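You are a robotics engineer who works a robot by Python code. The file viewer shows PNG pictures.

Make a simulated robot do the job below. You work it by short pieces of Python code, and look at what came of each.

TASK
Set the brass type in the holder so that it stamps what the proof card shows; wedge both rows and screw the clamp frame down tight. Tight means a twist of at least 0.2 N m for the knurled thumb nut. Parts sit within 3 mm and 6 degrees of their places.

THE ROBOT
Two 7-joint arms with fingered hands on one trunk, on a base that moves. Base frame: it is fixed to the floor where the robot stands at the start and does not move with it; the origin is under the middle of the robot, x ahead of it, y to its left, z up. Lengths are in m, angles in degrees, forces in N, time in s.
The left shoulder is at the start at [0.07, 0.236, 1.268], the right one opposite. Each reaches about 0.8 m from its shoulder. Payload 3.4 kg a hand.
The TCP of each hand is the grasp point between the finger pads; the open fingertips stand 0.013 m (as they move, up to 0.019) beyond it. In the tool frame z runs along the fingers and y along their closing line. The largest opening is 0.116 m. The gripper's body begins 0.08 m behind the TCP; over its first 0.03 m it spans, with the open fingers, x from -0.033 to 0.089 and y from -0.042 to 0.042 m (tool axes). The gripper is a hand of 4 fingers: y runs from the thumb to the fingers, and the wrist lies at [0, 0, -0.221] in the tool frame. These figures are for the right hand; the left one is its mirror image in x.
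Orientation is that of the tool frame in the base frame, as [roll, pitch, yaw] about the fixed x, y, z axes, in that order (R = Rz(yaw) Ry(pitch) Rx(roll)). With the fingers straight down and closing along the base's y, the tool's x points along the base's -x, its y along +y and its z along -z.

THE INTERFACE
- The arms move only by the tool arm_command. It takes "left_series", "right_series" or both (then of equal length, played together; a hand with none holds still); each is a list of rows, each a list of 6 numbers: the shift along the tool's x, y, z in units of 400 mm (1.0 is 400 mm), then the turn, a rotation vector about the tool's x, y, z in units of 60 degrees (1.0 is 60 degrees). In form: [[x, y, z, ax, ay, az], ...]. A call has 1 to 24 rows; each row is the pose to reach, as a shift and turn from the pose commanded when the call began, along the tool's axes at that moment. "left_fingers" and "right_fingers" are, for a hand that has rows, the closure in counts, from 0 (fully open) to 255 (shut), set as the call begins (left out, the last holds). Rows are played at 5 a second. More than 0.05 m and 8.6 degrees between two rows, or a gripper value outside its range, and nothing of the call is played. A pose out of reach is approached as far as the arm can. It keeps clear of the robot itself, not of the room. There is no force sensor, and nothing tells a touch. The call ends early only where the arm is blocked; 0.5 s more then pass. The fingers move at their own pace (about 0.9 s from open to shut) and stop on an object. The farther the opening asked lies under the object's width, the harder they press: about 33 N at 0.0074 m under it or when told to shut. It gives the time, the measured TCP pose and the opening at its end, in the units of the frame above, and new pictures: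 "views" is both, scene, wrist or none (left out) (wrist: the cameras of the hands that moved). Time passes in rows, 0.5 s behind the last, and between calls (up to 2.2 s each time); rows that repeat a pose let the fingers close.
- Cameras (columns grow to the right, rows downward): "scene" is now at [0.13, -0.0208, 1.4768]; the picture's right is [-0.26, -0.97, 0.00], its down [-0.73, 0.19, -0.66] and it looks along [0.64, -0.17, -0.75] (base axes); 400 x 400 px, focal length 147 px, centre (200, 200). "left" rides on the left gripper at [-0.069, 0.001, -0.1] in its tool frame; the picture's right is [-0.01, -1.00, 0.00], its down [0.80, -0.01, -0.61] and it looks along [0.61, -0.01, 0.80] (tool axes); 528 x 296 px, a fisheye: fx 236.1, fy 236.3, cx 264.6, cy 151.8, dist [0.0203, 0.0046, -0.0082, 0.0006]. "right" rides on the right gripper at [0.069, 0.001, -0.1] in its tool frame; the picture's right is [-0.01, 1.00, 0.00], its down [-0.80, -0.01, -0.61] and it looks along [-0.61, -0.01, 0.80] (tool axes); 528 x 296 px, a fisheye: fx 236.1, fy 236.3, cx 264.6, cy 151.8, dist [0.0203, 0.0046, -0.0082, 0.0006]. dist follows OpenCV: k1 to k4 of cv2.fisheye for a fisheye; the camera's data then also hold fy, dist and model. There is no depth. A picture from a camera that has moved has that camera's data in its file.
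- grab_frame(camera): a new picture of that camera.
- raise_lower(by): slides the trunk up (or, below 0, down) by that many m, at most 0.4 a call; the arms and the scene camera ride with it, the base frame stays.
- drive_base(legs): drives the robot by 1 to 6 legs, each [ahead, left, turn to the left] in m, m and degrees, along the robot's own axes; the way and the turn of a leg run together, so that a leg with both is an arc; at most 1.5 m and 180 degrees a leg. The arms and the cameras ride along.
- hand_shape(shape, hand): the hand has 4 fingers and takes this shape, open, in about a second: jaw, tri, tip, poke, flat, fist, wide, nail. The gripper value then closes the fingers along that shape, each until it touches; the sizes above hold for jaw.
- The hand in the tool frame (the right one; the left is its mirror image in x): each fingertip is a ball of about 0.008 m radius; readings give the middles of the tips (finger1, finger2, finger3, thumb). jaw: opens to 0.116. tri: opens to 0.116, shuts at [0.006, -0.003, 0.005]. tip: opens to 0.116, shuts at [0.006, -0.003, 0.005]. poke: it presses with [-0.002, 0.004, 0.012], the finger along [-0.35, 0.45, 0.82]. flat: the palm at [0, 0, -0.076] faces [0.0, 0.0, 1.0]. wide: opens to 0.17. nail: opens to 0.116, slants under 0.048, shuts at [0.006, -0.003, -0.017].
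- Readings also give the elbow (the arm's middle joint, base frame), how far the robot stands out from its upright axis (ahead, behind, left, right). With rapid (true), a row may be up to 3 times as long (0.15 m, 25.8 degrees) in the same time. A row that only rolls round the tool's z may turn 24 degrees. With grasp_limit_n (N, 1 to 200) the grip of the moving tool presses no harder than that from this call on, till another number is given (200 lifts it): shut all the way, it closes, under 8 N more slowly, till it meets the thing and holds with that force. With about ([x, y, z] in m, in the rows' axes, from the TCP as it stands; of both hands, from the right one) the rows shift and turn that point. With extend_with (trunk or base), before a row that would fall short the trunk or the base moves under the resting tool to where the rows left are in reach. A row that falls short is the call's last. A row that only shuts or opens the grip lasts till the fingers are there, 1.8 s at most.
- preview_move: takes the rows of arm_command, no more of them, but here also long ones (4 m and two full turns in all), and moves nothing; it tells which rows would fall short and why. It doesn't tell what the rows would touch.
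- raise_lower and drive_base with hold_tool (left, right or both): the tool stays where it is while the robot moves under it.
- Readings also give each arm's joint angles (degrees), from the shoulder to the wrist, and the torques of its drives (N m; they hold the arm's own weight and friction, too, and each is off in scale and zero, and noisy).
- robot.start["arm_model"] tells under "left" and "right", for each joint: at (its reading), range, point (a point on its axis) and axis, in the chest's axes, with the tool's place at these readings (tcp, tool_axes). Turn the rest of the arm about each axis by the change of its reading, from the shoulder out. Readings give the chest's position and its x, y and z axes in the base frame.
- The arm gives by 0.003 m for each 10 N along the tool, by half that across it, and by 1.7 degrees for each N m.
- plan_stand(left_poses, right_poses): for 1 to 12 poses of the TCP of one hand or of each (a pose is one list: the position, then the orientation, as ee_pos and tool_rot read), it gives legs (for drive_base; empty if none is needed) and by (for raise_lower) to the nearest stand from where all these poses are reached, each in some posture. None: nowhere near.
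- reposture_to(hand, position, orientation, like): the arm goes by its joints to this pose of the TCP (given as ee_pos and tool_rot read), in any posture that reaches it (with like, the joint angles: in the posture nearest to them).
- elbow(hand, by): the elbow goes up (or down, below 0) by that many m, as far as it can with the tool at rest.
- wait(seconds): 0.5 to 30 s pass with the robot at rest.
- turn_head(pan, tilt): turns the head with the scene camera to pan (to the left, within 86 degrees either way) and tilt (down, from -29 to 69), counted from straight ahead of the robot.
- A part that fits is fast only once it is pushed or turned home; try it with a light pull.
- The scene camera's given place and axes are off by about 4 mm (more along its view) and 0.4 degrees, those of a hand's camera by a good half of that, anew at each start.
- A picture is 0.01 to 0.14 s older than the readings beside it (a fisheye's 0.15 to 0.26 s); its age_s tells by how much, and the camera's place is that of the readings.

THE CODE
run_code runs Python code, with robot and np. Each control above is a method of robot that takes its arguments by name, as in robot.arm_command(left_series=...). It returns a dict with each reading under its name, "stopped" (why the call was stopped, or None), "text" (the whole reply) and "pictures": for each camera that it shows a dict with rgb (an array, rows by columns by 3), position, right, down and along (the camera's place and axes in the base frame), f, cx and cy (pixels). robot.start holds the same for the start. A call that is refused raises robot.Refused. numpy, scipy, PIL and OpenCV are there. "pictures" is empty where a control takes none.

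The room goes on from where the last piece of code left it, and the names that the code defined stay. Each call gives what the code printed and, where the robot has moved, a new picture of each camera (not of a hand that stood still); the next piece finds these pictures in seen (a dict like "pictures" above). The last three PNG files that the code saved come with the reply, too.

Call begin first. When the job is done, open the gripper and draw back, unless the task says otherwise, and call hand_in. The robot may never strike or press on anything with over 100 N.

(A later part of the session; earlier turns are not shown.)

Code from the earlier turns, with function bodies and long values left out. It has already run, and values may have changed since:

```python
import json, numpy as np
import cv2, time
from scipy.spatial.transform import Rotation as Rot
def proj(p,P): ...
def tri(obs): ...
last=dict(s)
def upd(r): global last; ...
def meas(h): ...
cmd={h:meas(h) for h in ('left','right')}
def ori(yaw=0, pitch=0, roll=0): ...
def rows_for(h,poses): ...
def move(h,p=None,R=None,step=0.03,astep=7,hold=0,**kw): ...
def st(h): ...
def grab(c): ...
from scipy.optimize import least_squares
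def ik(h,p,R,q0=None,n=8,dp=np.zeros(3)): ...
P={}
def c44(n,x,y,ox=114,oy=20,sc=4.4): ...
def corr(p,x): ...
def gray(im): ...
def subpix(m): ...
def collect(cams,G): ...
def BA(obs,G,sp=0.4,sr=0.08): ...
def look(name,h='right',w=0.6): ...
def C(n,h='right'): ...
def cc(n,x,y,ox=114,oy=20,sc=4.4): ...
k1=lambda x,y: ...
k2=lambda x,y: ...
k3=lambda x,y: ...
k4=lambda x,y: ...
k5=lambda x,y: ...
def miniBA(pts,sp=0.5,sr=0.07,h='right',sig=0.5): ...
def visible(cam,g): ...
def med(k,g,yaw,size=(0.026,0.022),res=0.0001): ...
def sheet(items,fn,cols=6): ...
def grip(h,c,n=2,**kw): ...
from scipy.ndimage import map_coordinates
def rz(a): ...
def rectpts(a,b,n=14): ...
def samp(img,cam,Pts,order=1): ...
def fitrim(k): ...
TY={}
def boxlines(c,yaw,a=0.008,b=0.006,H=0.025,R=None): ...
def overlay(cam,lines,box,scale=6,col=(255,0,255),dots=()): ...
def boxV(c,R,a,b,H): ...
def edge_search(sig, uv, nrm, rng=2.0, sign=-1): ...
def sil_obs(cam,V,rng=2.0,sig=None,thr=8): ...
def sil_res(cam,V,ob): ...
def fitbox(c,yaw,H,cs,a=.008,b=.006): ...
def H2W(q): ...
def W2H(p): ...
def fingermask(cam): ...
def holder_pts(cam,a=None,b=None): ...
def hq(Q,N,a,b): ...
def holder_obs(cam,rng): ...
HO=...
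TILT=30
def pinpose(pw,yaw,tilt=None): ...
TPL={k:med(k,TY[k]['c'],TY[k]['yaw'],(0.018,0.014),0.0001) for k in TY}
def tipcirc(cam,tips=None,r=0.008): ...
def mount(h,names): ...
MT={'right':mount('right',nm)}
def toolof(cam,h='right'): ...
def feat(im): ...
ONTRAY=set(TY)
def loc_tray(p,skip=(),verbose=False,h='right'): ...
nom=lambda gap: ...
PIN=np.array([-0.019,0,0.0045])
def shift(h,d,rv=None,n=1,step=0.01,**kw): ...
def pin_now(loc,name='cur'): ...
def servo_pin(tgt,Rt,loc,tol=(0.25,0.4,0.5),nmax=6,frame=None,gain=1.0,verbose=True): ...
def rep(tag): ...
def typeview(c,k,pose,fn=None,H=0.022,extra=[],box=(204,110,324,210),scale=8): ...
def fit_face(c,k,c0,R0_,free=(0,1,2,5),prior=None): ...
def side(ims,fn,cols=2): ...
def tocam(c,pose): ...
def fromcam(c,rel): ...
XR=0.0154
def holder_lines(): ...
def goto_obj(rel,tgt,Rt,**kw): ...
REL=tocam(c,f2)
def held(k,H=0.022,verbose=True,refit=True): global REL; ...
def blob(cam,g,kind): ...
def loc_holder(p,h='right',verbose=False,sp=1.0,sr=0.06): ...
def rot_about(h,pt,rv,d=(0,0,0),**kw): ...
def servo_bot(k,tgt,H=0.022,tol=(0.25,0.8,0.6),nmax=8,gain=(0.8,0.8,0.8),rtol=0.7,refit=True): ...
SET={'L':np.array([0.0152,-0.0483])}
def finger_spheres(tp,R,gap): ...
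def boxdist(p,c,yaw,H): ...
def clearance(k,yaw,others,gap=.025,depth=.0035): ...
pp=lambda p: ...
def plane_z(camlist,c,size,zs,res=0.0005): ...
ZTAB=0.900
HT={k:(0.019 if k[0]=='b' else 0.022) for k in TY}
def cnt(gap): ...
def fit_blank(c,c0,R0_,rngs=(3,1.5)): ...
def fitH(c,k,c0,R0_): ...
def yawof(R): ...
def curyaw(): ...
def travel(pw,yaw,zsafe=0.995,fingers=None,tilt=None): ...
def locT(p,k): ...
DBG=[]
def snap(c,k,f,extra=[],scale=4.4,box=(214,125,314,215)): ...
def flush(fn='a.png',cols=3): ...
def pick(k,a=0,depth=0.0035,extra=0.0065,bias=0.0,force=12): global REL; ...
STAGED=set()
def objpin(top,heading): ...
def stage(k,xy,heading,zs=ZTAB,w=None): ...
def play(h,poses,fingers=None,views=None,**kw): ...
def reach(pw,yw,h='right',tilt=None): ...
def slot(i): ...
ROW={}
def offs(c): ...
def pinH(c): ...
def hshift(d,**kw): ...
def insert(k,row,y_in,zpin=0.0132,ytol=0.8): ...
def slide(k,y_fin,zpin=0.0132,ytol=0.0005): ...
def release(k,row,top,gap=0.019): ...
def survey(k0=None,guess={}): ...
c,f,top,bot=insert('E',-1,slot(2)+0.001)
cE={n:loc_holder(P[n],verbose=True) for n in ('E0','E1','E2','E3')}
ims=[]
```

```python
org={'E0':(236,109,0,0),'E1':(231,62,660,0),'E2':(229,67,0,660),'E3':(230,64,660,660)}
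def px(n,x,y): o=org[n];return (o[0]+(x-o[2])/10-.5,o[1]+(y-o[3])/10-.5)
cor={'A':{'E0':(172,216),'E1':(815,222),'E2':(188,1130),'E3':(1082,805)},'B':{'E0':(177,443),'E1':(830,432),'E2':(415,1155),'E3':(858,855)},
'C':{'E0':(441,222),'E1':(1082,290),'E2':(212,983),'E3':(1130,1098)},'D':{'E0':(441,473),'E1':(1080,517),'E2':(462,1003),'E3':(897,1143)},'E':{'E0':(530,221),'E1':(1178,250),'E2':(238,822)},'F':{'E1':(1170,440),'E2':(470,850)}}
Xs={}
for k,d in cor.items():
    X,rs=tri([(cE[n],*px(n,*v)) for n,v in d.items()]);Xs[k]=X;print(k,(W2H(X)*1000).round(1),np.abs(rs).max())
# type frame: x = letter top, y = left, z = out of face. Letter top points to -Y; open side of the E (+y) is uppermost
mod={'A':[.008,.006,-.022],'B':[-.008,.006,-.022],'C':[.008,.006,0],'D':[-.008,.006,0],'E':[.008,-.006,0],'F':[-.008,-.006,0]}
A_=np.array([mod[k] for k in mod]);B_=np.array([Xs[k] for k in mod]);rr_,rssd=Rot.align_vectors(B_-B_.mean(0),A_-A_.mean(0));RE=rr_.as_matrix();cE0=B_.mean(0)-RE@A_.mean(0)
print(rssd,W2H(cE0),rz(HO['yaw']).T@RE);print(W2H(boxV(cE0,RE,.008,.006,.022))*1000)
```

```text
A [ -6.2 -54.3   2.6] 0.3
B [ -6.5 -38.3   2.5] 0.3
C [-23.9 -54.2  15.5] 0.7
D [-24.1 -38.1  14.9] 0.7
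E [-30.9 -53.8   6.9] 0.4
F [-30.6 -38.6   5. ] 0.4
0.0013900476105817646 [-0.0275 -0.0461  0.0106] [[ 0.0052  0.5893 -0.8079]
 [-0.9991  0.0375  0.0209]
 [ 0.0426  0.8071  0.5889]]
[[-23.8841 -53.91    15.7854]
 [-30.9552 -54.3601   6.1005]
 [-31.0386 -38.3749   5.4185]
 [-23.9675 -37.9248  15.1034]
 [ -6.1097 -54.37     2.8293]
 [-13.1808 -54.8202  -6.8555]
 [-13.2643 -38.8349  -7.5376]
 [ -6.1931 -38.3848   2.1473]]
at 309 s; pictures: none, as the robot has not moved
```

```python
del SET['E'];del ROW['E']
tgE=H2W([-0.0232,-0.0462,0.0120]);ywE=HO['yaw']+yawof(rz(HO['yaw']).T@np.c_[-RE[:,2]*[1,1,0],[0,0,0],[0,0,0]]);ywE=HO['yaw']
print(reach(tgE,ywE,tilt=-30))
travel(tgE+[0,0,0.03],ywE,zsafe=1.02,fingers=cnt(0.025),tilt=-30)
Rt=ori(ywE,-30)
c,ok=servo_pin(tgE+[0,0,0.012],Rt,loc_holder,tol=(.7,.7,1),gain=.8)
a=overlay(c,boxlines(cE0,0,H=.022,R=RE),(204,80,324,220),5.5)
c,ok=servo_pin(tgE+[0,0,0.003],Rt,loc_holder,tol=(.6,.5,.7),gain=.7)
b=overlay(c,boxlines(cE0,0,H=.022,R=RE),(204,80,324,220),5.5,dots=[tgE]);side([a,b],'a.png');print(c['nloc'],last['right_finger_gap'])
```

```text
(0.02, 31.5, array([  38.,   98.,  -68.,  113., -113.,   32.,  119.]))
  e [ -2.59   0.22 -16.81] rv [ 0.07 -0.05 -0.18]
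  e [ 0.17  0.22 -3.29] rv [-0.02  0.03 -0.19]
  e [-0.01  0.08 -0.76] rv [ 0.05  0.05 -0.1 ]
  e [ 0.49  0.22 -9.87] rv [ 0.04  0.06 -0.05]
  e [-0.55 -0.33 -3.15] rv [ 0.03 -0.05 -0.16]
  e [ 0.61 -0.08 -1.15] rv [ 0.07  0.02 -0.12]
  e [-0.54  0.17  0.35] rv [-0.02 -0.01 -0.14]
(57, 2) 0.0252
at 325 s; pictures: scene, right, a.png
```

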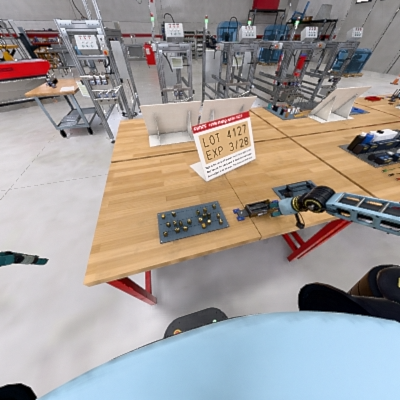

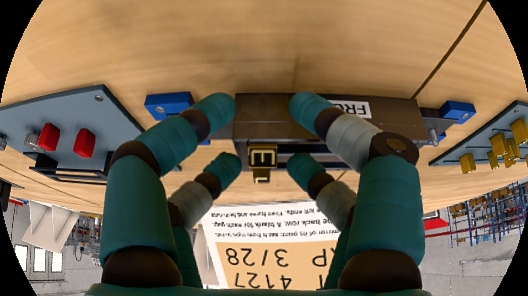

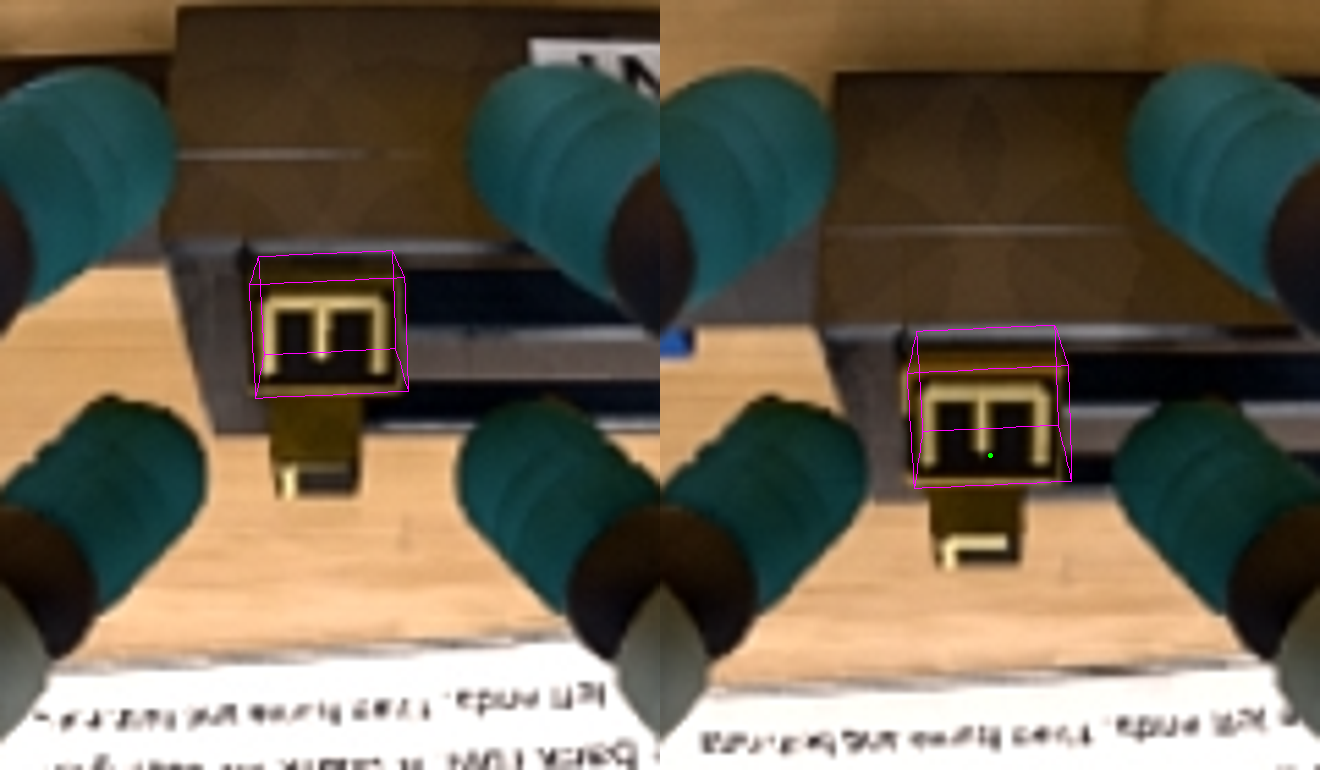

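```python
def fit_face2(c,k,c0,R0_,free=(0,1,5)):
    from scipy.ndimage import spline_filter
    T=cv2.GaussianBlur(feat(TPL[k]),(0,0),1.0)[18:-18:3,18:-18:3]
    a=-(np.arange(180)-89.5)[18:-18:3]*1e-4;b=-(np.arange(140)-69.5)[18:-18:3]*1e-4
    A,B=np.meshgrid(a,b,indexing='ij');Q=np.c_[A.ravel(),B.ravel(),np.zeros(A.size)]
    I=spline_filter(feat(c['rgb']),3);Tn=(T.ravel()-T.mean())/T.std()
    def un(y):
        x=np.zeros(6);x[list(free)]=y;return c0+R0_@x[:3]/1000,R0_@Rot.from_rotvec(x[3:],degrees=True).as_matrix()
    def f(y):
        cc_,R=un(y);uv=proj(c,cc_+Q@R.T);v=map_coordinates(I,[uv[:,1],uv[:,0]],order=3,prefilter=False,mode='nearest')
        return (v-v.mean())/v.std()-Tn
    g=[np.r_[i,j,np.zeros(len(free)-2)] for i in np.arange(-3,3.1,.5) for j in np.arange(-3,3.1,.5)]
    y0=min(g,key=lambda y:np.sum(f(y)**2));o=least_squares(f,y0,jac='3-point')
    return (*un(o.x),1-np.mean(o.fun**2)/2)
c,ok=servo_pin(tgE+[0,0,0.0003],Rt,loc_holder,tol=(.7,.6,.6),gain=.6,nmax=4)
f0=fit_face2(c,'E',cE0,RE);snap(c,'E',f0);print(f0[2],(f0[0]-cE0)@RE*1000)
r=grip('right',255,n=4,grasp_limit_n=12);print(r['right_finger_gap'],r['right_fingertips'])
c,pin,R=pin_now(loc_holder);f=fit_face2(c,'E',*f0[:2]);snap(c,'E',f);print(f[2],(f[0]-cE0)@RE*1000,(pin-f[0])@f[1]*1000);REL=tocam(c,f)
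shift('right',[-0.002,0,0.012],step=0.004);shift('right',[0,0,0.03],step=0.01)
c,pin,R=pin_now(lambda p:C('cur'));pr=fromcam(c,REL);f=fit_face2(c,'E',*pr);snap(c,'E',f);print(f[2],(f[0]-pr[0])@pr[1]*1000,last['right_finger_gap']);flush()
```

```text
e [-0.62  0.22 -2.34] rv [-0.02 -0.01 -0.13]
  e [-0.24 -0.32 -0.44] rv [ 0.14  0.06 -0.11]
0.9839907272336397 [ 0.6373 -0.4899 -0.    ]
0.0046 [[0.0191, 0.0047, 0.003], [-0.0195, 0.0148, 0.0037], [-0.0195, -0.011, 0.0054], [0.0189, -0.0055, 0.0029]]
0.9604318358660308 [-2.2447  0.1173 -0.    ] [ 1.9524  4.3963 -2.4112]
0.9501625767450046 [ 0.0031 -0.0017 -0.    ] 0.0046
at 332 s; pictures: scene, right, a.png
```

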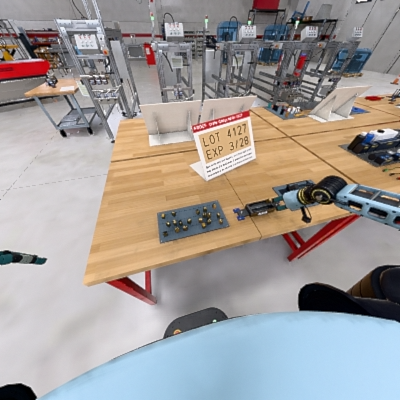

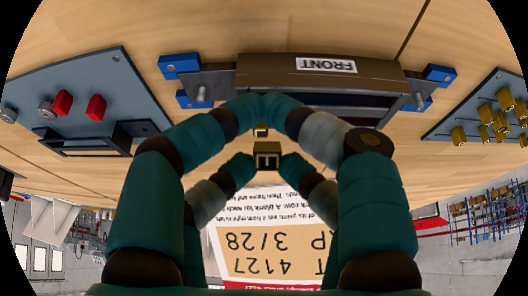

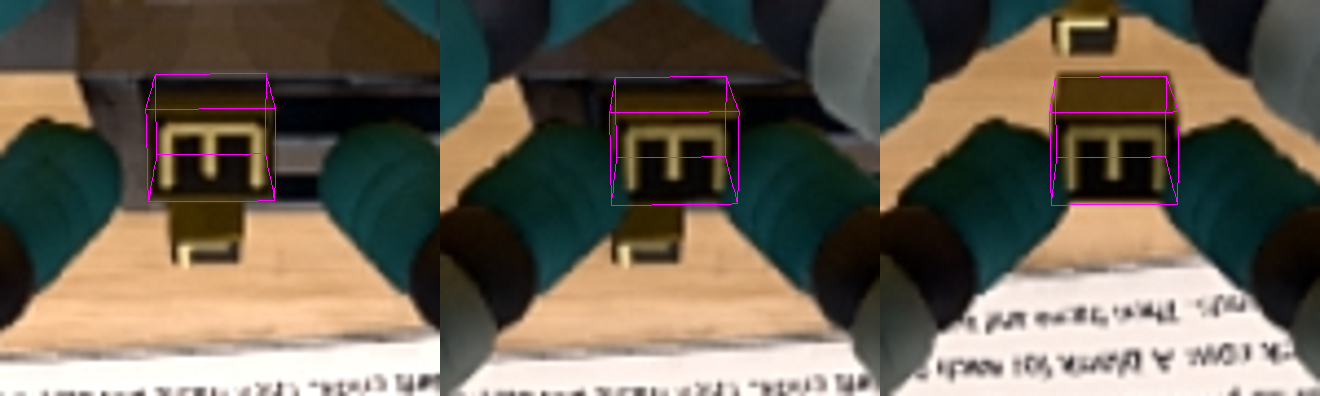

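```python
REL=tocam(c,f)
def fitH(c,k,c0,R0_):
    return fit_blank(c,c0,R0_) if k[0]=='b' else fit_face2(c,k,c0,R0_)
def stage(k,xy,heading,zs=ZTAB,gap=0.025):
    top=np.r_[xy,zs+HT[k]];mt,mR=MT['right'];po=mt+mR@REL[0];Ro=mR@REL[1];R=rz(heading)@Ro.T
    yw=(np.degrees(np.arctan2(-R[0,1],R[1,1]))+35)%360-35;tl=np.degrees(np.arcsin(R[2,0]));pw=top-R@(po-PIN);print('stage yaw',round(yw),'tilt',round(tl,1))
    travel(pw+[0,0,0.012],yw,tilt=tl);move('right',top+[0,0,.005]-R@po,R,step=0.004)
    for i in range(5):
        c,pin,R=pin_now(lambda p:locT(p,k));pr=fromcam(c,REL);e=top[2]+0.0004-pr[0][2]
        if abs(e)<0.0006: break
        shift('right',[0,0,e*.85],step=0.003)
    snap(c,k,pr)
    grip('right',cnt(gap),n=3);c,pin,R=pin_now(lambda p:locT(p,k));f=fitH(c,k,np.r_[pr[0][:2],top[2]],rz(yawof(pr[1])));snap(c,k,f)
    assert f[2]>0.7
    shift('right',[0,0,0.02],step=0.007)
    c,pin,R=pin_now(lambda p:locT(p,k));f=fitH(c,k,f[0],f[1])
    TY[k]=dict(c=f[0],yaw=yawof(f[1]));STAGED.add(k);print('staged',k,f[0],round(yawof(f[1]),1),'ncc',round(f[2],2),'dz',round(e*1000,1));snap(c,k,f)
stage('E',(0.51,0.16),0,gap=0.027);flush()
```

```text
stage yaw 90 tilt 23.9
staged E [0.5121 0.1606 0.922 ] 0.4 ncc 0.97 dz -0.4
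at 347 s; pictures: scene, right, a.png
```

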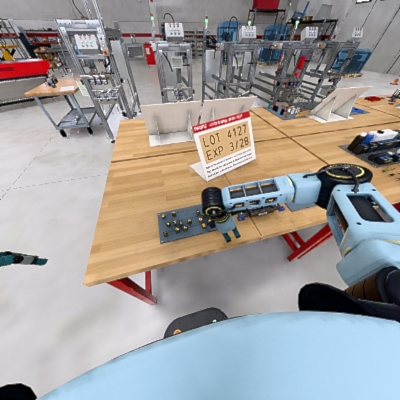

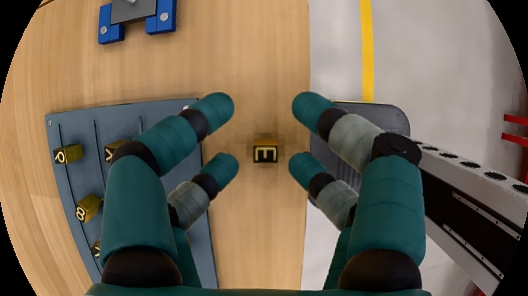

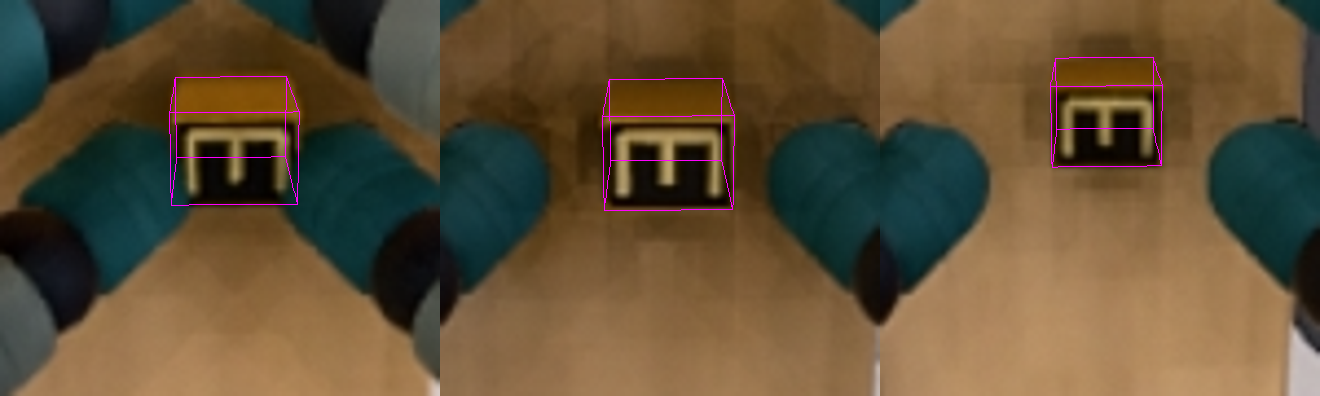

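```python
import inspect
def pick(k,a=0,depth=0.0033,extra=0.0075,bias=0.0,force=10,close=255,minclear=0.8):
    global REL
    t=TY[k];yaw=(90+a+t['yaw']+35)%360-35;w=.016 if a%180==0 else .012
    cl=clearance(k,yaw,ONTRAY|STAGED,gap=w+extra,depth=depth);rc=reach(t['c']+[0,0,.06],yaw);print('pick',k,'yaw',round(yaw),'clear',cl,rc)
    assert cl[0][0]>minclear and rc[0]<1 and rc[1]>6
    travel(t['c']+[0,0,0.014],yaw,fingers=cnt(w+extra))
    for dz,tol,nmax in ((0.012,(.8,1,2),4),(0.003,(.7,.8,1),4),(-depth,(.45,.7,.55),9)):
        for i in range(nmax):
            c,pin,R=pin_now(lambda p:locT(p,k));f=fitH(c,k,t['c'],rz(t['yaw']))
            assert f[2]>0.7 and np.linalg.norm(f[0]-t['c'])<0.004,(f,t)
            yw=yaw+((yawof(f[1])-t['yaw']+180)%360-180);F=rz(yw-90)
            e=f[0]+[0,0,dz]+F@[0,bias,0]-pin;rv=Rot.from_matrix(ori(yw,TILT)@R.T).as_rotvec(degrees=True)
            good=np.all(np.abs(e@F)*1000<tol) and np.abs(rv).max()<0.8
            if good or (dz<0 and i==nmax-1): break
            shift('right',np.where(np.abs(e)>.002,e,e*.7),rv if np.abs(rv).max()>0.5 else None,step=0.006)
    print('  it',i,'e',(e@F*1000).round(2),'rv',rv.round(1),'obj',((f[0]-t['c'])*1000).round(1),round(f[2],2))
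    assert np.all(np.abs(e@F)*1000<(.9,1.3,1.1))
    f0=f;r=grip('right',close,n=4,grasp_limit_n=force)
    c,pin,R=pin_now(lambda p:locT(p,k));f=fitH(c,k,f0[0],f0[1]);REL=tocam(c,f)
    print('  gap',r['right_finger_gap'],np.array(r['right_fingertips'])[1:3,1],'moved',((f[0]-f0[0])@F*1000).round(2),round(yawof(f0[1].T@f[1]),1),'pin-face',((pin-f[0])@F*1000).round(2))
    ONTRAY.discard(k);STAGED.discard(k)
    shift('right',[0,0,0.012],step=0.006);shift('right',[0,0,0.025],step=0.0125)
    c,pin,R=pin_now(lambda p:C('cur'));pr=fromcam(c,REL);f=fitH(c,k,*pr)
    print('  lifted slip',((f[0]-pr[0])@F*1000).round(2),round(yawof(pr[1].T@f[1]),1),'ncc',round(f[2],2),'rel',(REL[0]*1000).round(2));snap(c,k,f)
    assert f[2]>0.6 and np.linalg.norm(f[0]-pr[0])<0.0012
    REL=tocam(c,f)
def release(k,row,top,gap=0.0235):
    r=grip('right',cnt(gap),n=3);c,pin,R=pin_now(loc_holder)
    f=fitH(c,k,H2W([XR*row,top[1],HT[k]-0.010]),rz(HO['yaw']));q=W2H(f[0]);snap(c,k,f,holder_lines())
    print('  released',(q*1000).round(1),'yaw',round(yawof(f[1])-HO['yaw'],1),'ncc',round(f[2],2),'tips',np.array(r['right_fingertips'])[1:3,1])
    assert f[2]>0.8 and abs(q[0]-XR*row)<0.0012
    hshift([0,0,0.008],step=0.004);hshift([0,0,0.012],step=0.006)
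    ROW[k]=row;SET[k]=q[:2]
pick('E',0,bias=0.0007)
c,f,top,bot=insert('E',-1,slot(2)+0.002,zpin=0.0128)
release('E',-1,top);survey();flush()
```

```text
pick E yaw 90 clear [(23.0, '3'), (38.1, 'P')] (0.0, 21.7, array([ 105.,   34., -122.,  117.,  -94.,   93.,   81.]))
  it 4 e [-0.08 -0.18 -0.22] rv [-0.1  0.1 -0. ] obj [ 0.4 -0.1  0. ] 0.98
  gap 0.0048 [ 0.0127 -0.0144] moved [0.32 0.44 0.  ] 0.4 pin-face [-0.24  0.42 -3.18]
  lifted slip [ 0. -0. -0.] -0.3 ncc 0.96 rel [ -0.96   8.65 129.78]
  top [-12.82 -35.17  37.31] bot [-12.86 -35.29  15.31] rpy [-0.32  0.1   0.77] slip [-0.02  0.05] ncc 0.96
  top [-16.76 -33.69  38.01] bot [-16.71 -33.62  16.01] rpy [ 0.18 -0.13  0.35] slip [-0.03  0.01] ncc 0.96
  top [-15.97 -34.66  37.24] bot [-15.94 -34.58  15.24] rpy [ 0.21 -0.08  0.31] slip [-0.03  0.01] ncc 0.97
  top [-15.97 -34.72  37.26] bot [-15.94 -34.64  15.26] rpy [ 0.2  -0.09  0.44] slip [-0.02  0.01] ncc 0.96
  top [-15.53 -34.15  25.89] bot [-15.5  -34.09   3.89] rpy [ 0.16 -0.08 -0.04] slip [-0.03  0.03] ncc 0.97
  top [-14.51 -34.23  26.49] bot [-14.51 -34.21   4.49] rpy [0.06 0.   0.07] slip [-0.    0.01] ncc 0.95
  top [-14.55 -34.21  26.54] bot [-14.55 -34.19   4.54] rpy [ 0.06  0.   -0.32] slip [-0.03  0.02] ncc 0.97
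  top [-15.52 -34.52  23.94] bot [-15.48 -34.45   1.94] rpy [ 0.18 -0.09 -0.27] slip [-0.03  0.03] ncc 0.96
  top [-15.39 -34.28  22.34] bot [-15.37 -34.21   0.34] rpy [ 0.17 -0.06 -0.27] slip [-0.03  0.03] ncc 0.97
     pin z 19.2 lag [-0.1 -0.2 -0.4]
  top [-15.75 -34.45  20.44] bot [-15.73 -34.39  -1.56] rpy [ 0.16 -0.06 -0.08] slip [-0.01  0.02] ncc 0.96
     pin z 17.3 lag [ 0.2 -0.1 -0.5]
  top [-15.17 -34.43  18.91] bot [-15.18 -34.34  -3.09] rpy [0.23 0.03 0.1 ] slip [-0.2   0.04] ncc 0.96
     pin z 15.7 lag [-0.5 -0.1 -1. ]
  top [-15.56 -34.62  16.67] bot [-15.53 -34.59  -5.33] rpy [ 0.08 -0.06 -0.21] slip [-0.13  0.  ] ncc 0.96
     pin z 13.5 lag [-0.1  0.1 -1.7]
  top [-15.55 -33.49  15.17] bot [-15.55 -33.42  -6.83] rpy [0.19 0.   0.24] slip [-0.14  0.09] ncc 0.96
     pin z 12.0 lag [-0.1 -1.  -0.9]
  released [-15.4 -33.2  12. ] yaw 0.5 ncc 0.97 tips [ 0.0198 -0.0207]
    E [-15.4 -33.1] yaw -0.3 ncc 0.98 slot 2.27
at 388 s; pictures: scene, right, a.png
```

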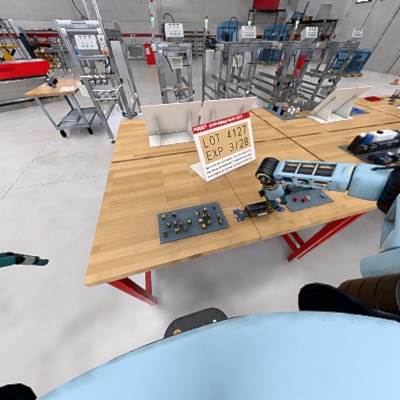

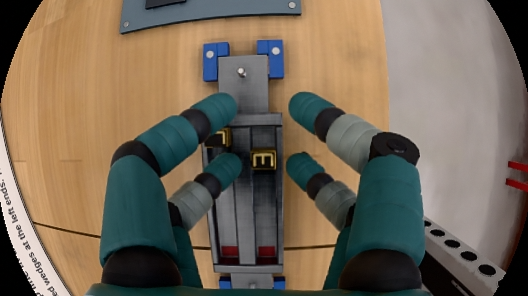

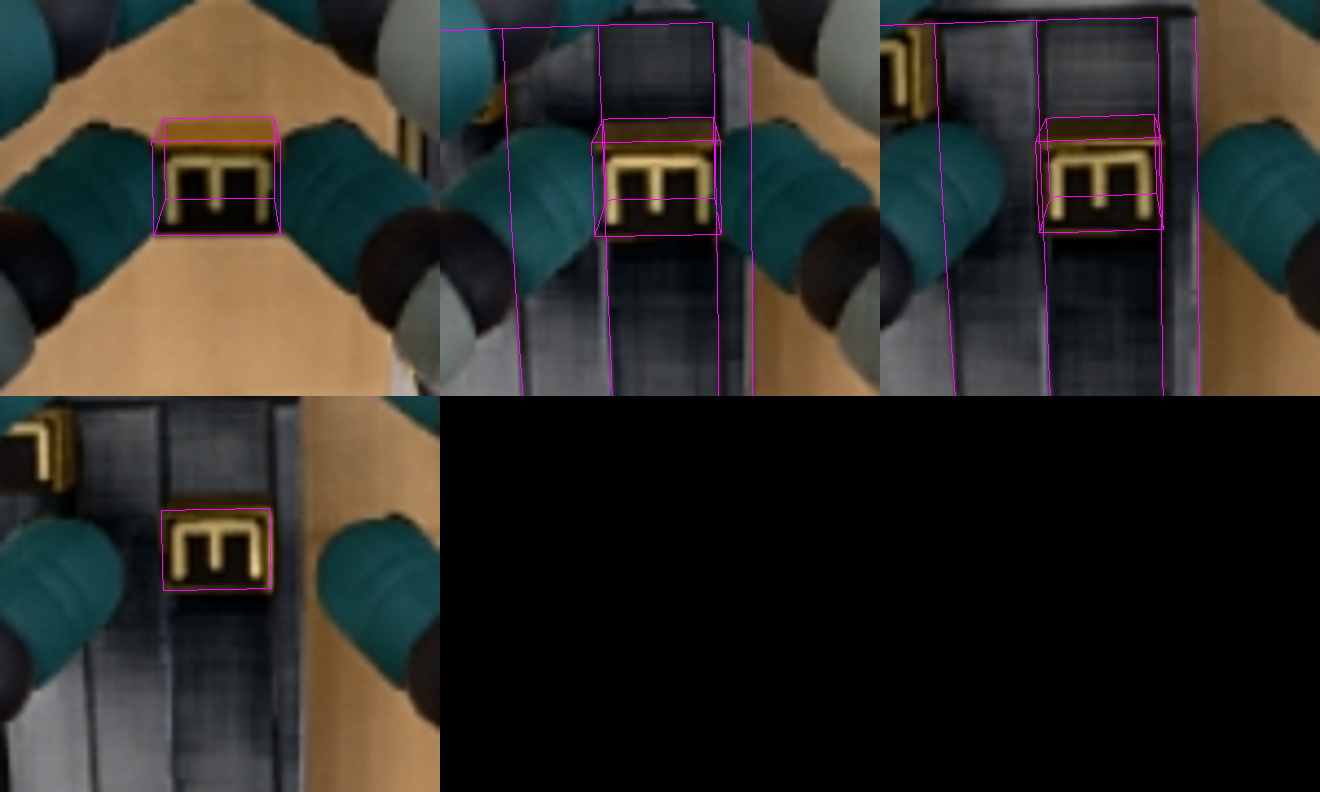

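```python
pick('3',90)
stage('3',(0.51,0.33),5,gap=0.021)
pick('X',0,bias=0.0007)
c,f,top,bot=insert('X',-1,SET['E'][1]+0.012+0.003,zpin=0.013);flush()
```

```text
pick 3 yaw 180 clear [(11.0, 'X'), (13.4, '1')] (0.01, 15.2, array([  74.,   63.,  -90.,  129., -133.,   73.,  -18.]))
  it 8 e [-0.42 -0.64  0.7 ] rv [-0.  -0.4 -0.5] obj [ 0.  -0.1  0. ] 0.97
  gap 0.0009 [ 0.0113 -0.0107] moved [0.19 0.17 0.  ] 1.0 pin-face [ 0.18  0.41 -4.04]
  lifted slip [ 0.   -0.03  0.  ] -0.0 ncc 0.94 rel [ -0.54   8.79 128.92]
stage yaw 185 tilt 29.6
staged 3 [0.5109 0.33   0.922 ] 5.8 ncc 0.95 dz -0.4
pick X yaw 82 clear [(12.3, '6'), (23.8, 'P')] (0.0, 20.4, array([ 101.,   25., -118.,   88.,  -91.,   95.,   68.]))
  it 8 e [ 0.44  0.23 -0.52] rv [-0.1  0.2  0.1] obj [ 0.2 -0.2  0. ] 0.96
  gap 0.0017 [ 0.013  -0.0138] moved [0.07 0.14 0.  ] 0.1 pin-face [-0.52  0.32 -2.9 ]
  lifted slip [ 0.09  0.04 -0.  ] 0.8 ncc 0.94 rel [ -1.24   8.71 130.08]
  top [-13.76 -18.19  36.49] bot [-13.86 -18.2   14.49] rpy [-0.01  0.24 -1.39] slip [0.03 0.01] ncc 0.93
  top [-14.61 -17.89  36.82] bot [-14.64 -17.98  14.82] rpy [-0.23  0.06  0.07] slip [0.03 0.05] ncc 0.94
  top [-14.58 -17.93  36.74] bot [-14.6  -18.02  14.74] rpy [-0.23  0.07 -0.41] slip [0.03 0.01] ncc 0.94
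  top [-15.5  -17.79  27.59] bot [-15.45 -17.69   5.59] rpy [ 0.25 -0.13  0.49] slip [ 0.04 -0.  ] ncc 0.95
  top [-15.55 -17.71  27.7 ] bot [-15.5  -17.61   5.7 ] rpy [ 0.25 -0.13  0.59] slip [0.02 0.02] ncc 0.95
  top [-16.12 -18.5   22.97] bot [-16.14 -18.56   0.97] rpy [-0.15  0.04 -0.26] slip [0.09 0.05] ncc 0.94
  top [-15.3  -17.94  23.68] bot [-15.31 -18.04   1.68] rpy [-0.25  0.03  0.17] slip [ 0.05 -0.03] ncc 0.92
  top [-15.44 -18.66  22.3 ] bot [-15.47 -18.77   0.3 ] rpy [-0.29  0.07 -0.18] slip [ 0.02 -0.06] ncc 0.92
     pin z 19.4 lag [ 0.1  0.7 -0.6]
  top [-14.85 -18.38  20.47] bot [-14.91 -18.45  -1.53] rpy [-0.2   0.16 -0.04] slip [-0.11 -0.06] ncc 0.93
     pin z 17.6 lag [-0.6  0.4 -0.8]
  top [-14.99 -17.9   18.87] bot [-15.02 -17.99  -3.13] rpy [-0.23  0.09 -0.24] slip [-0.11 -0.05] ncc 0.95
     pin z 16.0 lag [-0.5 -0.1 -1.2]
  top [-15.31 -18.25  16.01] bot [-15.36 -18.32  -5.99] rpy [-0.18  0.14  0.21] slip [-0.05 -0.08] ncc 0.94
     pin z 13.1 lag [-0.1  0.3 -1.3]
at 467 s; pictures: scene, right, a.png
```

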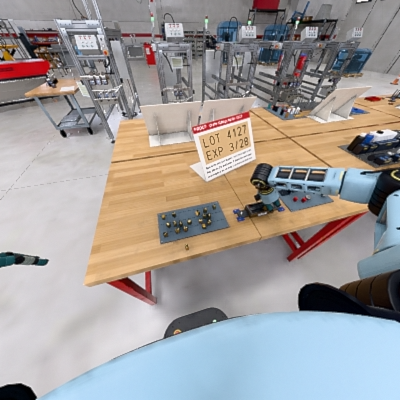

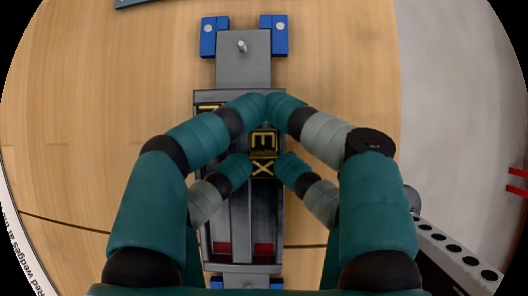

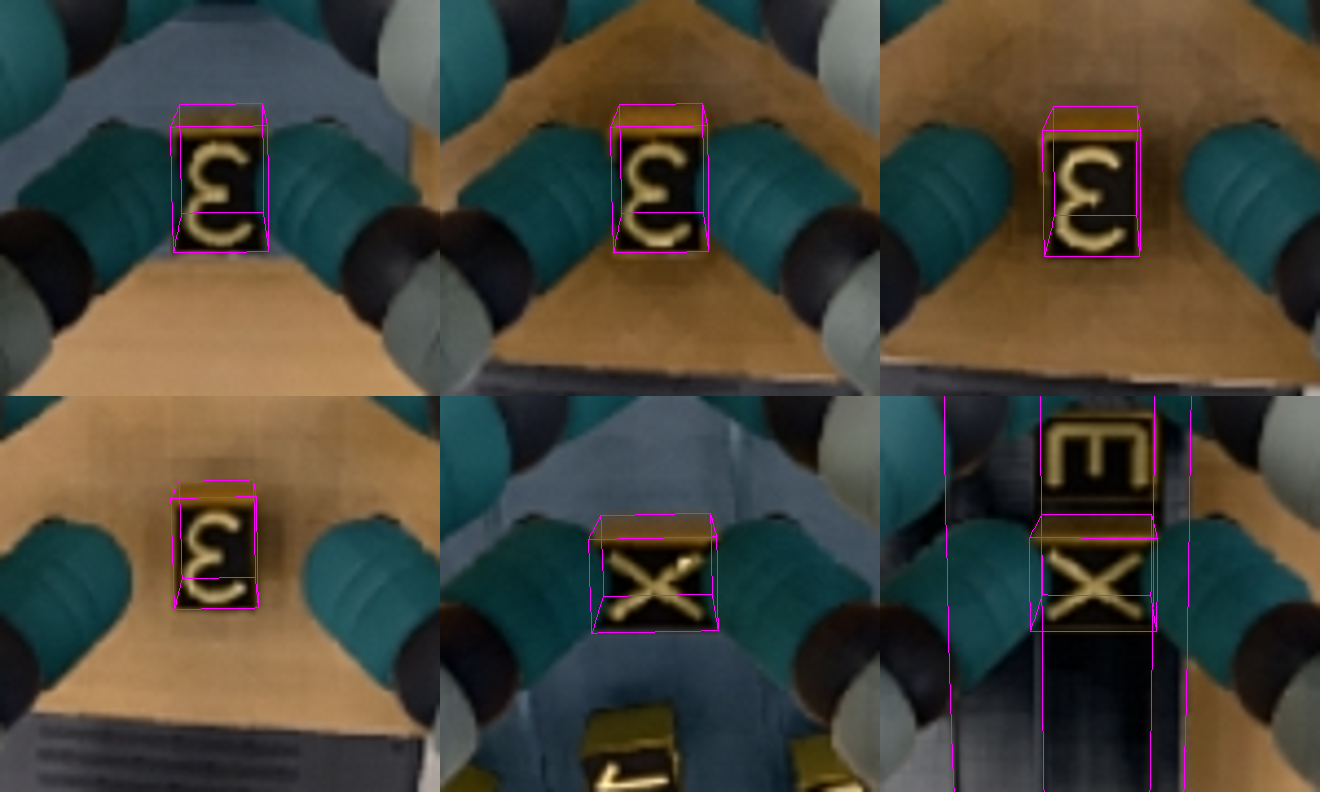

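```python
def slide(k,y_fin,nb=None,zpin=0.0130,ytol=0.0005):
    H=HT[k];c,f,top,bot,Rr_=held(k,H,verbose=False);o0=offs(c)
    for i in range(12):
        ey=y_fin-top[1]
        if abs(ey)<ytol: break
        sl=(f[0]-fromcam(c,REL)[0])@rz(HO['yaw']);ez=zpin-pinH(c)[2];ex=np.sign(top[0])*XR-(top[0]-sl[0])
        hshift([np.clip(ex*0.5,-.0005,.0005) if abs(ex)>0.0004 else 0,np.clip(ey if abs(ey)>.002 else ey*.7,-.004,.004),ez*.5 if abs(ez)>.0006 else 0],step=0.002)
        c,f,top,bot,Rr_=held(k,H,verbose=False);o=offs(c)-o0;msg=''
        if nb:
            g=H2W([SET[nb][0],min(SET[nb][1],top[1]-.012),HT[nb]-.010]);fn=fitH(c,nb,g,rz(HO['yaw']));q=W2H(fn[0]);msg='nb %s d %.1f ncc %.2f'%((q[:2]*1000).round(1),(top[1]-q[1])*1000,fn[2])
            if fn[2]>.8: SET[nb]=q[:2]
        print('   slide',(top*1000).round(1),'slip',((f[0]-fromcam(c,REL)[0])@rz(HO['yaw'])*1000)[:2].round(2),'lag',o.round(1),msg)
        if abs(o[1])>2.8: print('resisted',o);break
    snap(c,k,f,holder_lines());return c,f,top,bot
c,f,top,bot=slide('X',slot(2)+0.0007,'E');flush()
```

```text
slide [-14.8 -22.2  16.1] slip [-0.37 -0.14] lag [-0.7 -0.1 -0. ] nb [-15.4 -34.2] d 12.0 ncc 0.98
   slide [-15.9 -27.1  15.3] slip [-0.2  -0.12] lag [0.1 0.8 0.8] nb [-15.8 -39.1] d 12.0 ncc 0.98
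   slide [-16.3 -30.   15.9] slip [-0.02 -0.2 ] lag [ 0.6 -0.3  0.5] nb [-15.8 -42. ] d 12.0 ncc 0.97
   slide [-15.8 -34.1  15.7] slip [-0.07 -0.15] lag [ 0.5 -0.2  0.6] nb [-15.5 -46.2] d 12.1 ncc 0.98
   slide [-15.8 -35.8  16.1] slip [-0.02 -0.19] lag [0.6 0.4 0.3] nb [-15.3 -47.8] d 12.0 ncc 0.99
at 475 s; pictures: scene, right, a.png
```

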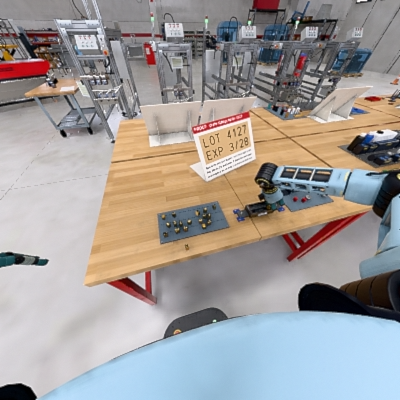

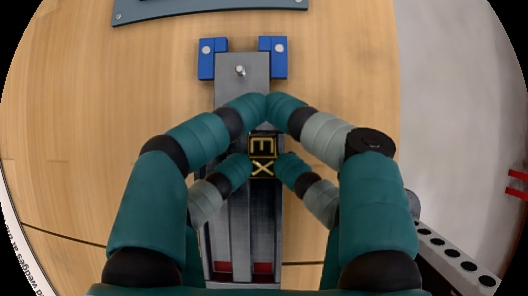

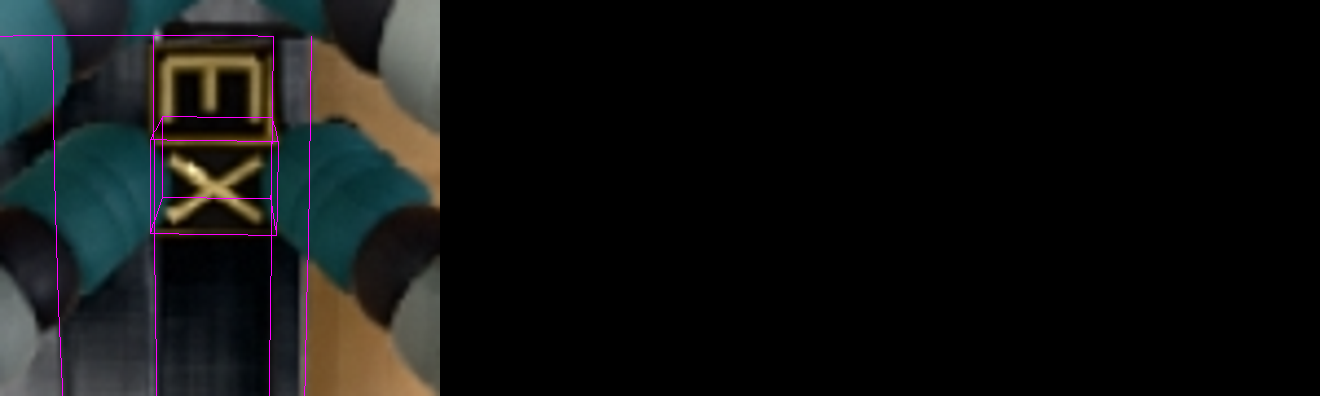

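```python
release('X',-1,top);survey()
pick('b1',0,depth=0.003)
stage('b1',(0.585,0.158),0,zs=0.9073,gap=0.025);flush()
print(clearance('P',0,ONTRAY|STAGED,gap=.0235),clearance('O',166,(ONTRAY|STAGED)-{'P'},gap=.0235))
```

```text
released [-15.8 -35.3  12. ] yaw -0.7 ncc 0.97 tips [ 0.0194 -0.0195]
    L [ 15.5 -49. ] yaw -0.4 ncc 0.86 slot 0.94
    E [-15.5 -47.8] yaw -0.2 ncc 0.98 slot 1.04
    X [-15.5 -35.4] yaw -0.6 ncc 0.97 slot 2.08
pick b1 yaw 90 clear [(-8.7, 'O'), (2.9, 'P')] (0.0, 21.9, array([ 102.,   14., -119.,   91.,  -87.,   93.,   73.]))
Traceback (most recent call last):
  File "code54", line 3, in <module>
    pick('b1',0,depth=0.003)
    ~~~~^^^^^^^^^^^^^^^^^^^^
  File "code51", line 7, in pick
    assert cl[0][0]>minclear and rc[0]<1 and rc[1]>6
           ^^^^^^^^^^^^^^^^^^^^^^^^^^^^^^^^^^^^^^^^^
AssertionError
at 479 s; pictures: scene, right
```

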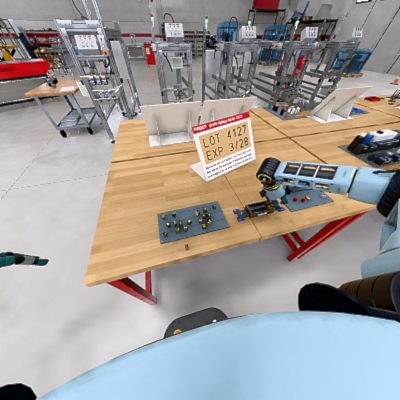

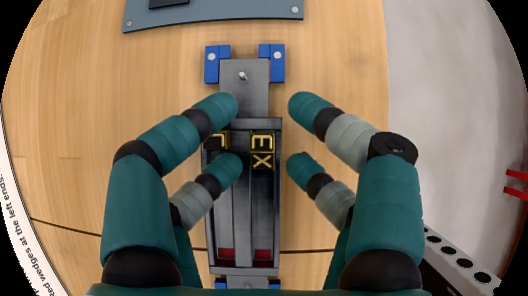

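```python
def clearance(k,yaw,others,gap=.025,depth=.0035,bias=0,tilt=None):
    tp,R=pinpose(TY[k]['c']-[0,0,depth]+rz(yaw-90)@[0,bias,0],yaw,tilt);S_=finger_spheres(tp,R,gap)
    near=[o for o in others if o!=k and np.linalg.norm(TY[o]['c']-TY[k]['c'])<0.09]
    return sorted([(round(float(min(boxdist(p,TY[o]['c'],TY[o]['yaw'],.022)-r for p,r in S_))*1000,1),o) for o in near]+[(99,None)])[:2]
def options(k,others):
    for a in (0,180,90,-90):
        yaw=(90+a+TY[k]['yaw']+35)%360-35;w=.016 if a%180==0 else .012;bs=(-.002,0,.002) if a%180==0 else (-.004,0,.004)
        print(' ',k,a,'yaw',round(yaw),[(b*1000,clearance(k,yaw,others,w+.007,.003,b)[0]) for b in bs],reach(TY[k]['c']+[0,0,.05],yaw)[:2])
for k in ('O','P','b1','T','7'): options(k,ONTRAY|STAGED)
```

```text
O 0 yaw 166 [(-2.0, (-2.5, 'P')), (0, (-3.3, 'P')), (2.0, (-3.6, 'P'))] (0.0, 30.1)
  O 180 yaw -14 [(-2.0, (-0.4, 'P')), (0, (1.1, 'P')), (2.0, (2.8, 'P'))] (0.0, 23.7)
  O 90 yaw 256 [(-4.0, (0.6, 'b1')), (0, (-2.6, 'b1')), (4.0, (-4.8, 'b1'))] (0.0, 40.1)
  O -90 yaw 76 [(-4.0, (-3.5, 'b1')), (0, (-0.6, 'b1')), (4.0, (1.4, 'b1'))] (0.0, 18.5)
  P 0 yaw 0 [(-2.0, (-5.8, 'b1')), (0, (-4.0, 'b1')), (2.0, (-2.3, 'O'))] (0.0, 20.9)
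  P 180 yaw 180 [(-2.0, (-3.0, 'b1')), (0, (-4.8, 'b1')), (2.0, (-6.1, 'b1'))] (0.01, 20.5)
  P 90 yaw 90 [(-4.0, (-0.8, '1')), (0, (0.9, '2b')), (4.0, (1.5, '2b'))] (0.0, 22.1)
  P -90 yaw 270 [(-4.0, (-0.6, '1')), (0, (-2.7, '1')), (4.0, (-3.5, '1'))] (0.0, 33.2)
  b1 0 yaw 90 [(-2.0, (-8.7, 'O')), (0, (-8.7, 'O')), (2.0, (-8.7, 'O'))] (0.0, 22.1)
  b1 180 yaw 270 [(-2.0, (-7.5, 'O')), (0, (-5.9, 'O')), (2.0, (-4.2, 'O'))] (0.0, 38.0)
  b1 90 yaw 180 [(-4.0, (-5.9, 'P')), (0, (-2.2, 'P')), (4.0, (0.1, 'P'))] (0.01, 20.1)
  b1 -90 yaw 0 [(-4.0, (-3.7, 'P')), (0, (-6.6, 'P')), (4.0, (-9.0, 'P'))] (0.0, 22.8)
  T 0 yaw 285 [(-2.0, (-4.9, '7')), (0, (-5.8, '7')), (2.0, (-6.6, '7'))] (0.0, 25.4)
  T 180 yaw 105 [(-2.0, (-3.7, '7')), (0, (-2.1, '7')), (2.0, (-0.5, '7'))] (0.01, 19.4)
  T 90 yaw 15 [(-4.0, (-2.7, '2a')), (0, (-6.1, '2a')), (4.0, (-9.0, '2a'))] (0.03, 9.0)
  T -90 yaw 195 [(-4.0, (-7.8, '2a')), (0, (-4.2, '2a')), (4.0, (-2.4, 'R'))] (0.0, 36.3)
  7 0 yaw 159 [(-2.0, (-2.2, '5')), (0, (-2.8, '5')), (2.0, (-3.6, '5'))] (0.0, 33.7)
  7 180 yaw -21 [(-2.0, (-0.2, '5')), (0, (0.7, 'T')), (2.0, (-0.8, 'T'))] (0.0, 17.9)
  7 90 yaw 249 [(-4.0, (0.5, 'R')), (0, (-0.1, 'R')), (4.0, (-0.8, 'R'))] (0.0, 34.9)
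  7 -90 yaw 69 [(-4.0, (1.0, 'R')), (0, (2.7, 'R')), (4.0, (0.3, 'T'))] (0.01, 15.2)
at 479 s; pictures: none, as the robot has not moved
```

```python
def symm(k):
    T=feat(TPL[k]);di,dj,mx=subpix(cv2.matchTemplate(T,np.ascontiguousarray(T[::-1,::-1][18:-18,18:-18]),cv2.TM_CCOEFF_NORMED));return round(di*.05,2),round(dj*.05,2),round(mx,3)
print({k:symm(k) for k in ('O','X','/','8')})
def flip(k):
    TY[k]=dict(c=TY[k]['c'],yaw=(TY[k]['yaw']+360)%360-180);TPL[k]=np.ascontiguousarray(TPL[k][::-1,::-1])
flip('O')
src=inspect.getsource if False else None
_old=clearance
def pickb(k,a=0,bias=0.0007,**kw):
    global clearance
    clearance=lambda k_,yaw,o,gap,depth:_old(k_,yaw,o,gap,depth,bias)
    try: pick(k,a,bias=bias,**kw)
    finally: clearance=_old
pickb('O',0,bias=0.0015,extra=0.007)
c,f,top,bot=insert('O',1,slot(3)+0.003,zpin=0.013)
release('O',1,top);survey();flush()
```

```text
{'O': (np.float32(0.02), np.float32(-0.12), 0.991), 'X': (np.float32(0.15), np.float32(-0.03), 0.989), '/': (np.float32(0.1), np.float32(0.06), 0.983), '8': (np.float32(0.01), np.float32(-0.06), 0.995)}
pick O yaw -14 clear [(2.4, 'P'), (5.4, '2b')] (0.0, 23.3, array([  92.,   20., -111.,   63.,  -54.,   92.,  141.]))
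  it 1 e [-0.02  0.54  0.13] rv [-0.2  0.1 -0.3] obj [-0.1 -0.1  0. ] 0.95
  gap 0.0001 [ 0.0143 -0.0126] moved [-0.37  0.18  0.  ] 0.3 pin-face [ 0.38  0.8  -3.5 ]
  lifted slip [-0.02 -0.05 -0.  ] 0.5 ncc 0.95 rel [ -0.32   8.31 129.41]
  top [ 17.21 -21.47  36.87] bot [ 17.32 -21.59  14.87] rpy [-0.32 -0.27  0.92] slip [-0.06 -0.  ] ncc 0.92
  top [ 16.17 -21.39  36.5 ] bot [ 16.1  -21.24  14.51] rpy [ 0.41  0.2  -0.91] slip [-0.02  0.  ] ncc 0.91
  top [ 15.35 -20.85  37.04] bot [ 15.4  -20.98  15.04] rpy [-0.34 -0.14  0.53] slip [-0.05  0.01] ncc 0.92
  top [ 15.23 -20.83  37.04] bot [ 15.29 -20.95  15.04] rpy [-0.33 -0.14  1.27] slip [-0.07  0.  ] ncc 0.92
  top [ 15.65 -21.83  27.62] bot [ 15.58 -21.8    5.62] rpy [0.08 0.17 0.85] slip [-0.07  0.  ] ncc 0.92
  top [ 15.82 -21.94  27.33] bot [ 15.74 -21.92   5.33] rpy [ 0.06  0.23 -1.53] slip [-0.07 -0.06] ncc 0.92
  top [ 15.83 -22.01  27.42] bot [ 15.74 -21.98   5.42] rpy [ 0.07  0.23 -1.22] slip [-0.07 -0.03] ncc 0.92
  top [ 14.93 -21.84  23.66] bot [ 15.02 -21.87   1.66] rpy [-0.08 -0.24  0.49] slip [-0.07 -0.02] ncc 0.93
  top [ 15.04 -21.5   24.13] bot [ 15.13 -21.53   2.13] rpy [-0.1  -0.24  1.37] slip [-0.1  -0.02] ncc 0.92
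  top [ 16.04 -20.52  24.07] bot [ 16.   -20.55   2.07] rpy [-0.08  0.12 -2.74] slip [-0.1  -0.05] ncc 0.92
  top [ 15.58 -21.1   23.45] bot [ 15.54 -20.92   1.45] rpy [0.47 0.12 0.93] slip [-0.1 -0. ] ncc 0.92
  top [ 15.7  -21.46  24.  ] bot [ 15.75 -21.54   2.  ] rpy [-0.2  -0.14  1.46] slip [-0.1  -0.04] ncc 0.92
  top [ 14.95 -20.87  23.96] bot [ 14.93 -20.94   1.96] rpy [-0.18  0.04 -1.85] slip [-0.1  -0.07] ncc 0.93
  top [ 15.61 -21.13  22.78] bot [ 15.62 -21.1    0.78] rpy [ 0.08 -0.02  0.41] slip [-0.07  0.04] ncc 0.93
  top [ 15.03 -20.49  23.09] bot [ 15.02 -20.5    1.09] rpy [-0.03  0.03  1.5 ] slip [-0.06 -0.01] ncc 0.93
  top [ 14.92 -21.92  23.79] bot [ 14.89 -21.89   1.79] rpy [ 0.07  0.08 -1.55] slip [-0.14 -0.04] ncc 0.92
Traceback (most recent call last):
  File "code56", line 16, in <module>
    c,f,top,bot=insert('O',1,slot(3)+0.003,zpin=0.013)
                ~~~~~~^^^^^^^^^^^^^^^^^^^^^^^^^^^^^^^^
  File "code45", line 14, in insert
    assert abs(bot[0]-X)<0.0005
           ^^^^^^^^^^^^^^^^^^^^
AssertionError
at 521 s; pictures: scene, right
```

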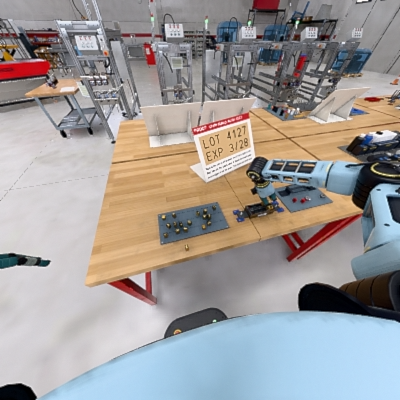

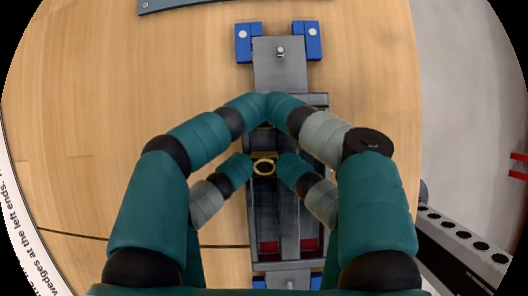

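```python
def edge_yaw(c,f,H=0.022):
    # slope of the near top edge and foot edge of the held block, in the block's frame
    out=[]
    sig=c['rgb'][...,0].astype(float)
    for (yy,zz,sg) in ((0.006,0,-1),(-0.0056,0,+1),(-0.006,-H,-1)):
        xs=np.linspace(-.0055,.0055,16);Q=np.c_[xs,np.full(16,yy),np.full(16,zz)];Wp=f[0]+Q@f[1].T;uv=proj(c,Wp)
        n=proj(c,Wp+f[1][:,1]*1e-3*np.sign(yy))-uv;sc_=np.linalg.norm(n,axis=1);n/=sc_[:,None]
        off,g=edge_search(sig,uv,n,1.5,sg);ok=g>3
        if ok.sum()>8: pf=np.polyfit(xs[ok]*1000,off[ok]/sc_[ok]*np.sign(yy),1);out.append((round(np.degrees(pf[0]),2),round(pf[1],2),round(g.mean())))
    return out
c,f,top,bot,Rr_=held('O',refit=False);print(edge_yaw(c,f),'in tool',yawof((c['tool'][1]@ori(90,TILT).T).T@f[1]))
typeview(c,'O',f,'a.png',extra=holder_lines(),box=(234,140,294,195),scale=16)
```

```text
top [ 15.09 -21.89  23.85] bot [ 15.06 -21.87   1.85] rpy [ 0.06  0.07 -2.2 ] slip [0. 0.] ncc 1
[(np.float64(-0.67), np.float64(-0.46), 7), (np.float64(0.87), np.float64(0.24), 13), (np.float64(-0.55), np.float64(0.21), 19)] in tool 0.3911166853276738
at 521 s; pictures: scene, a.png
```

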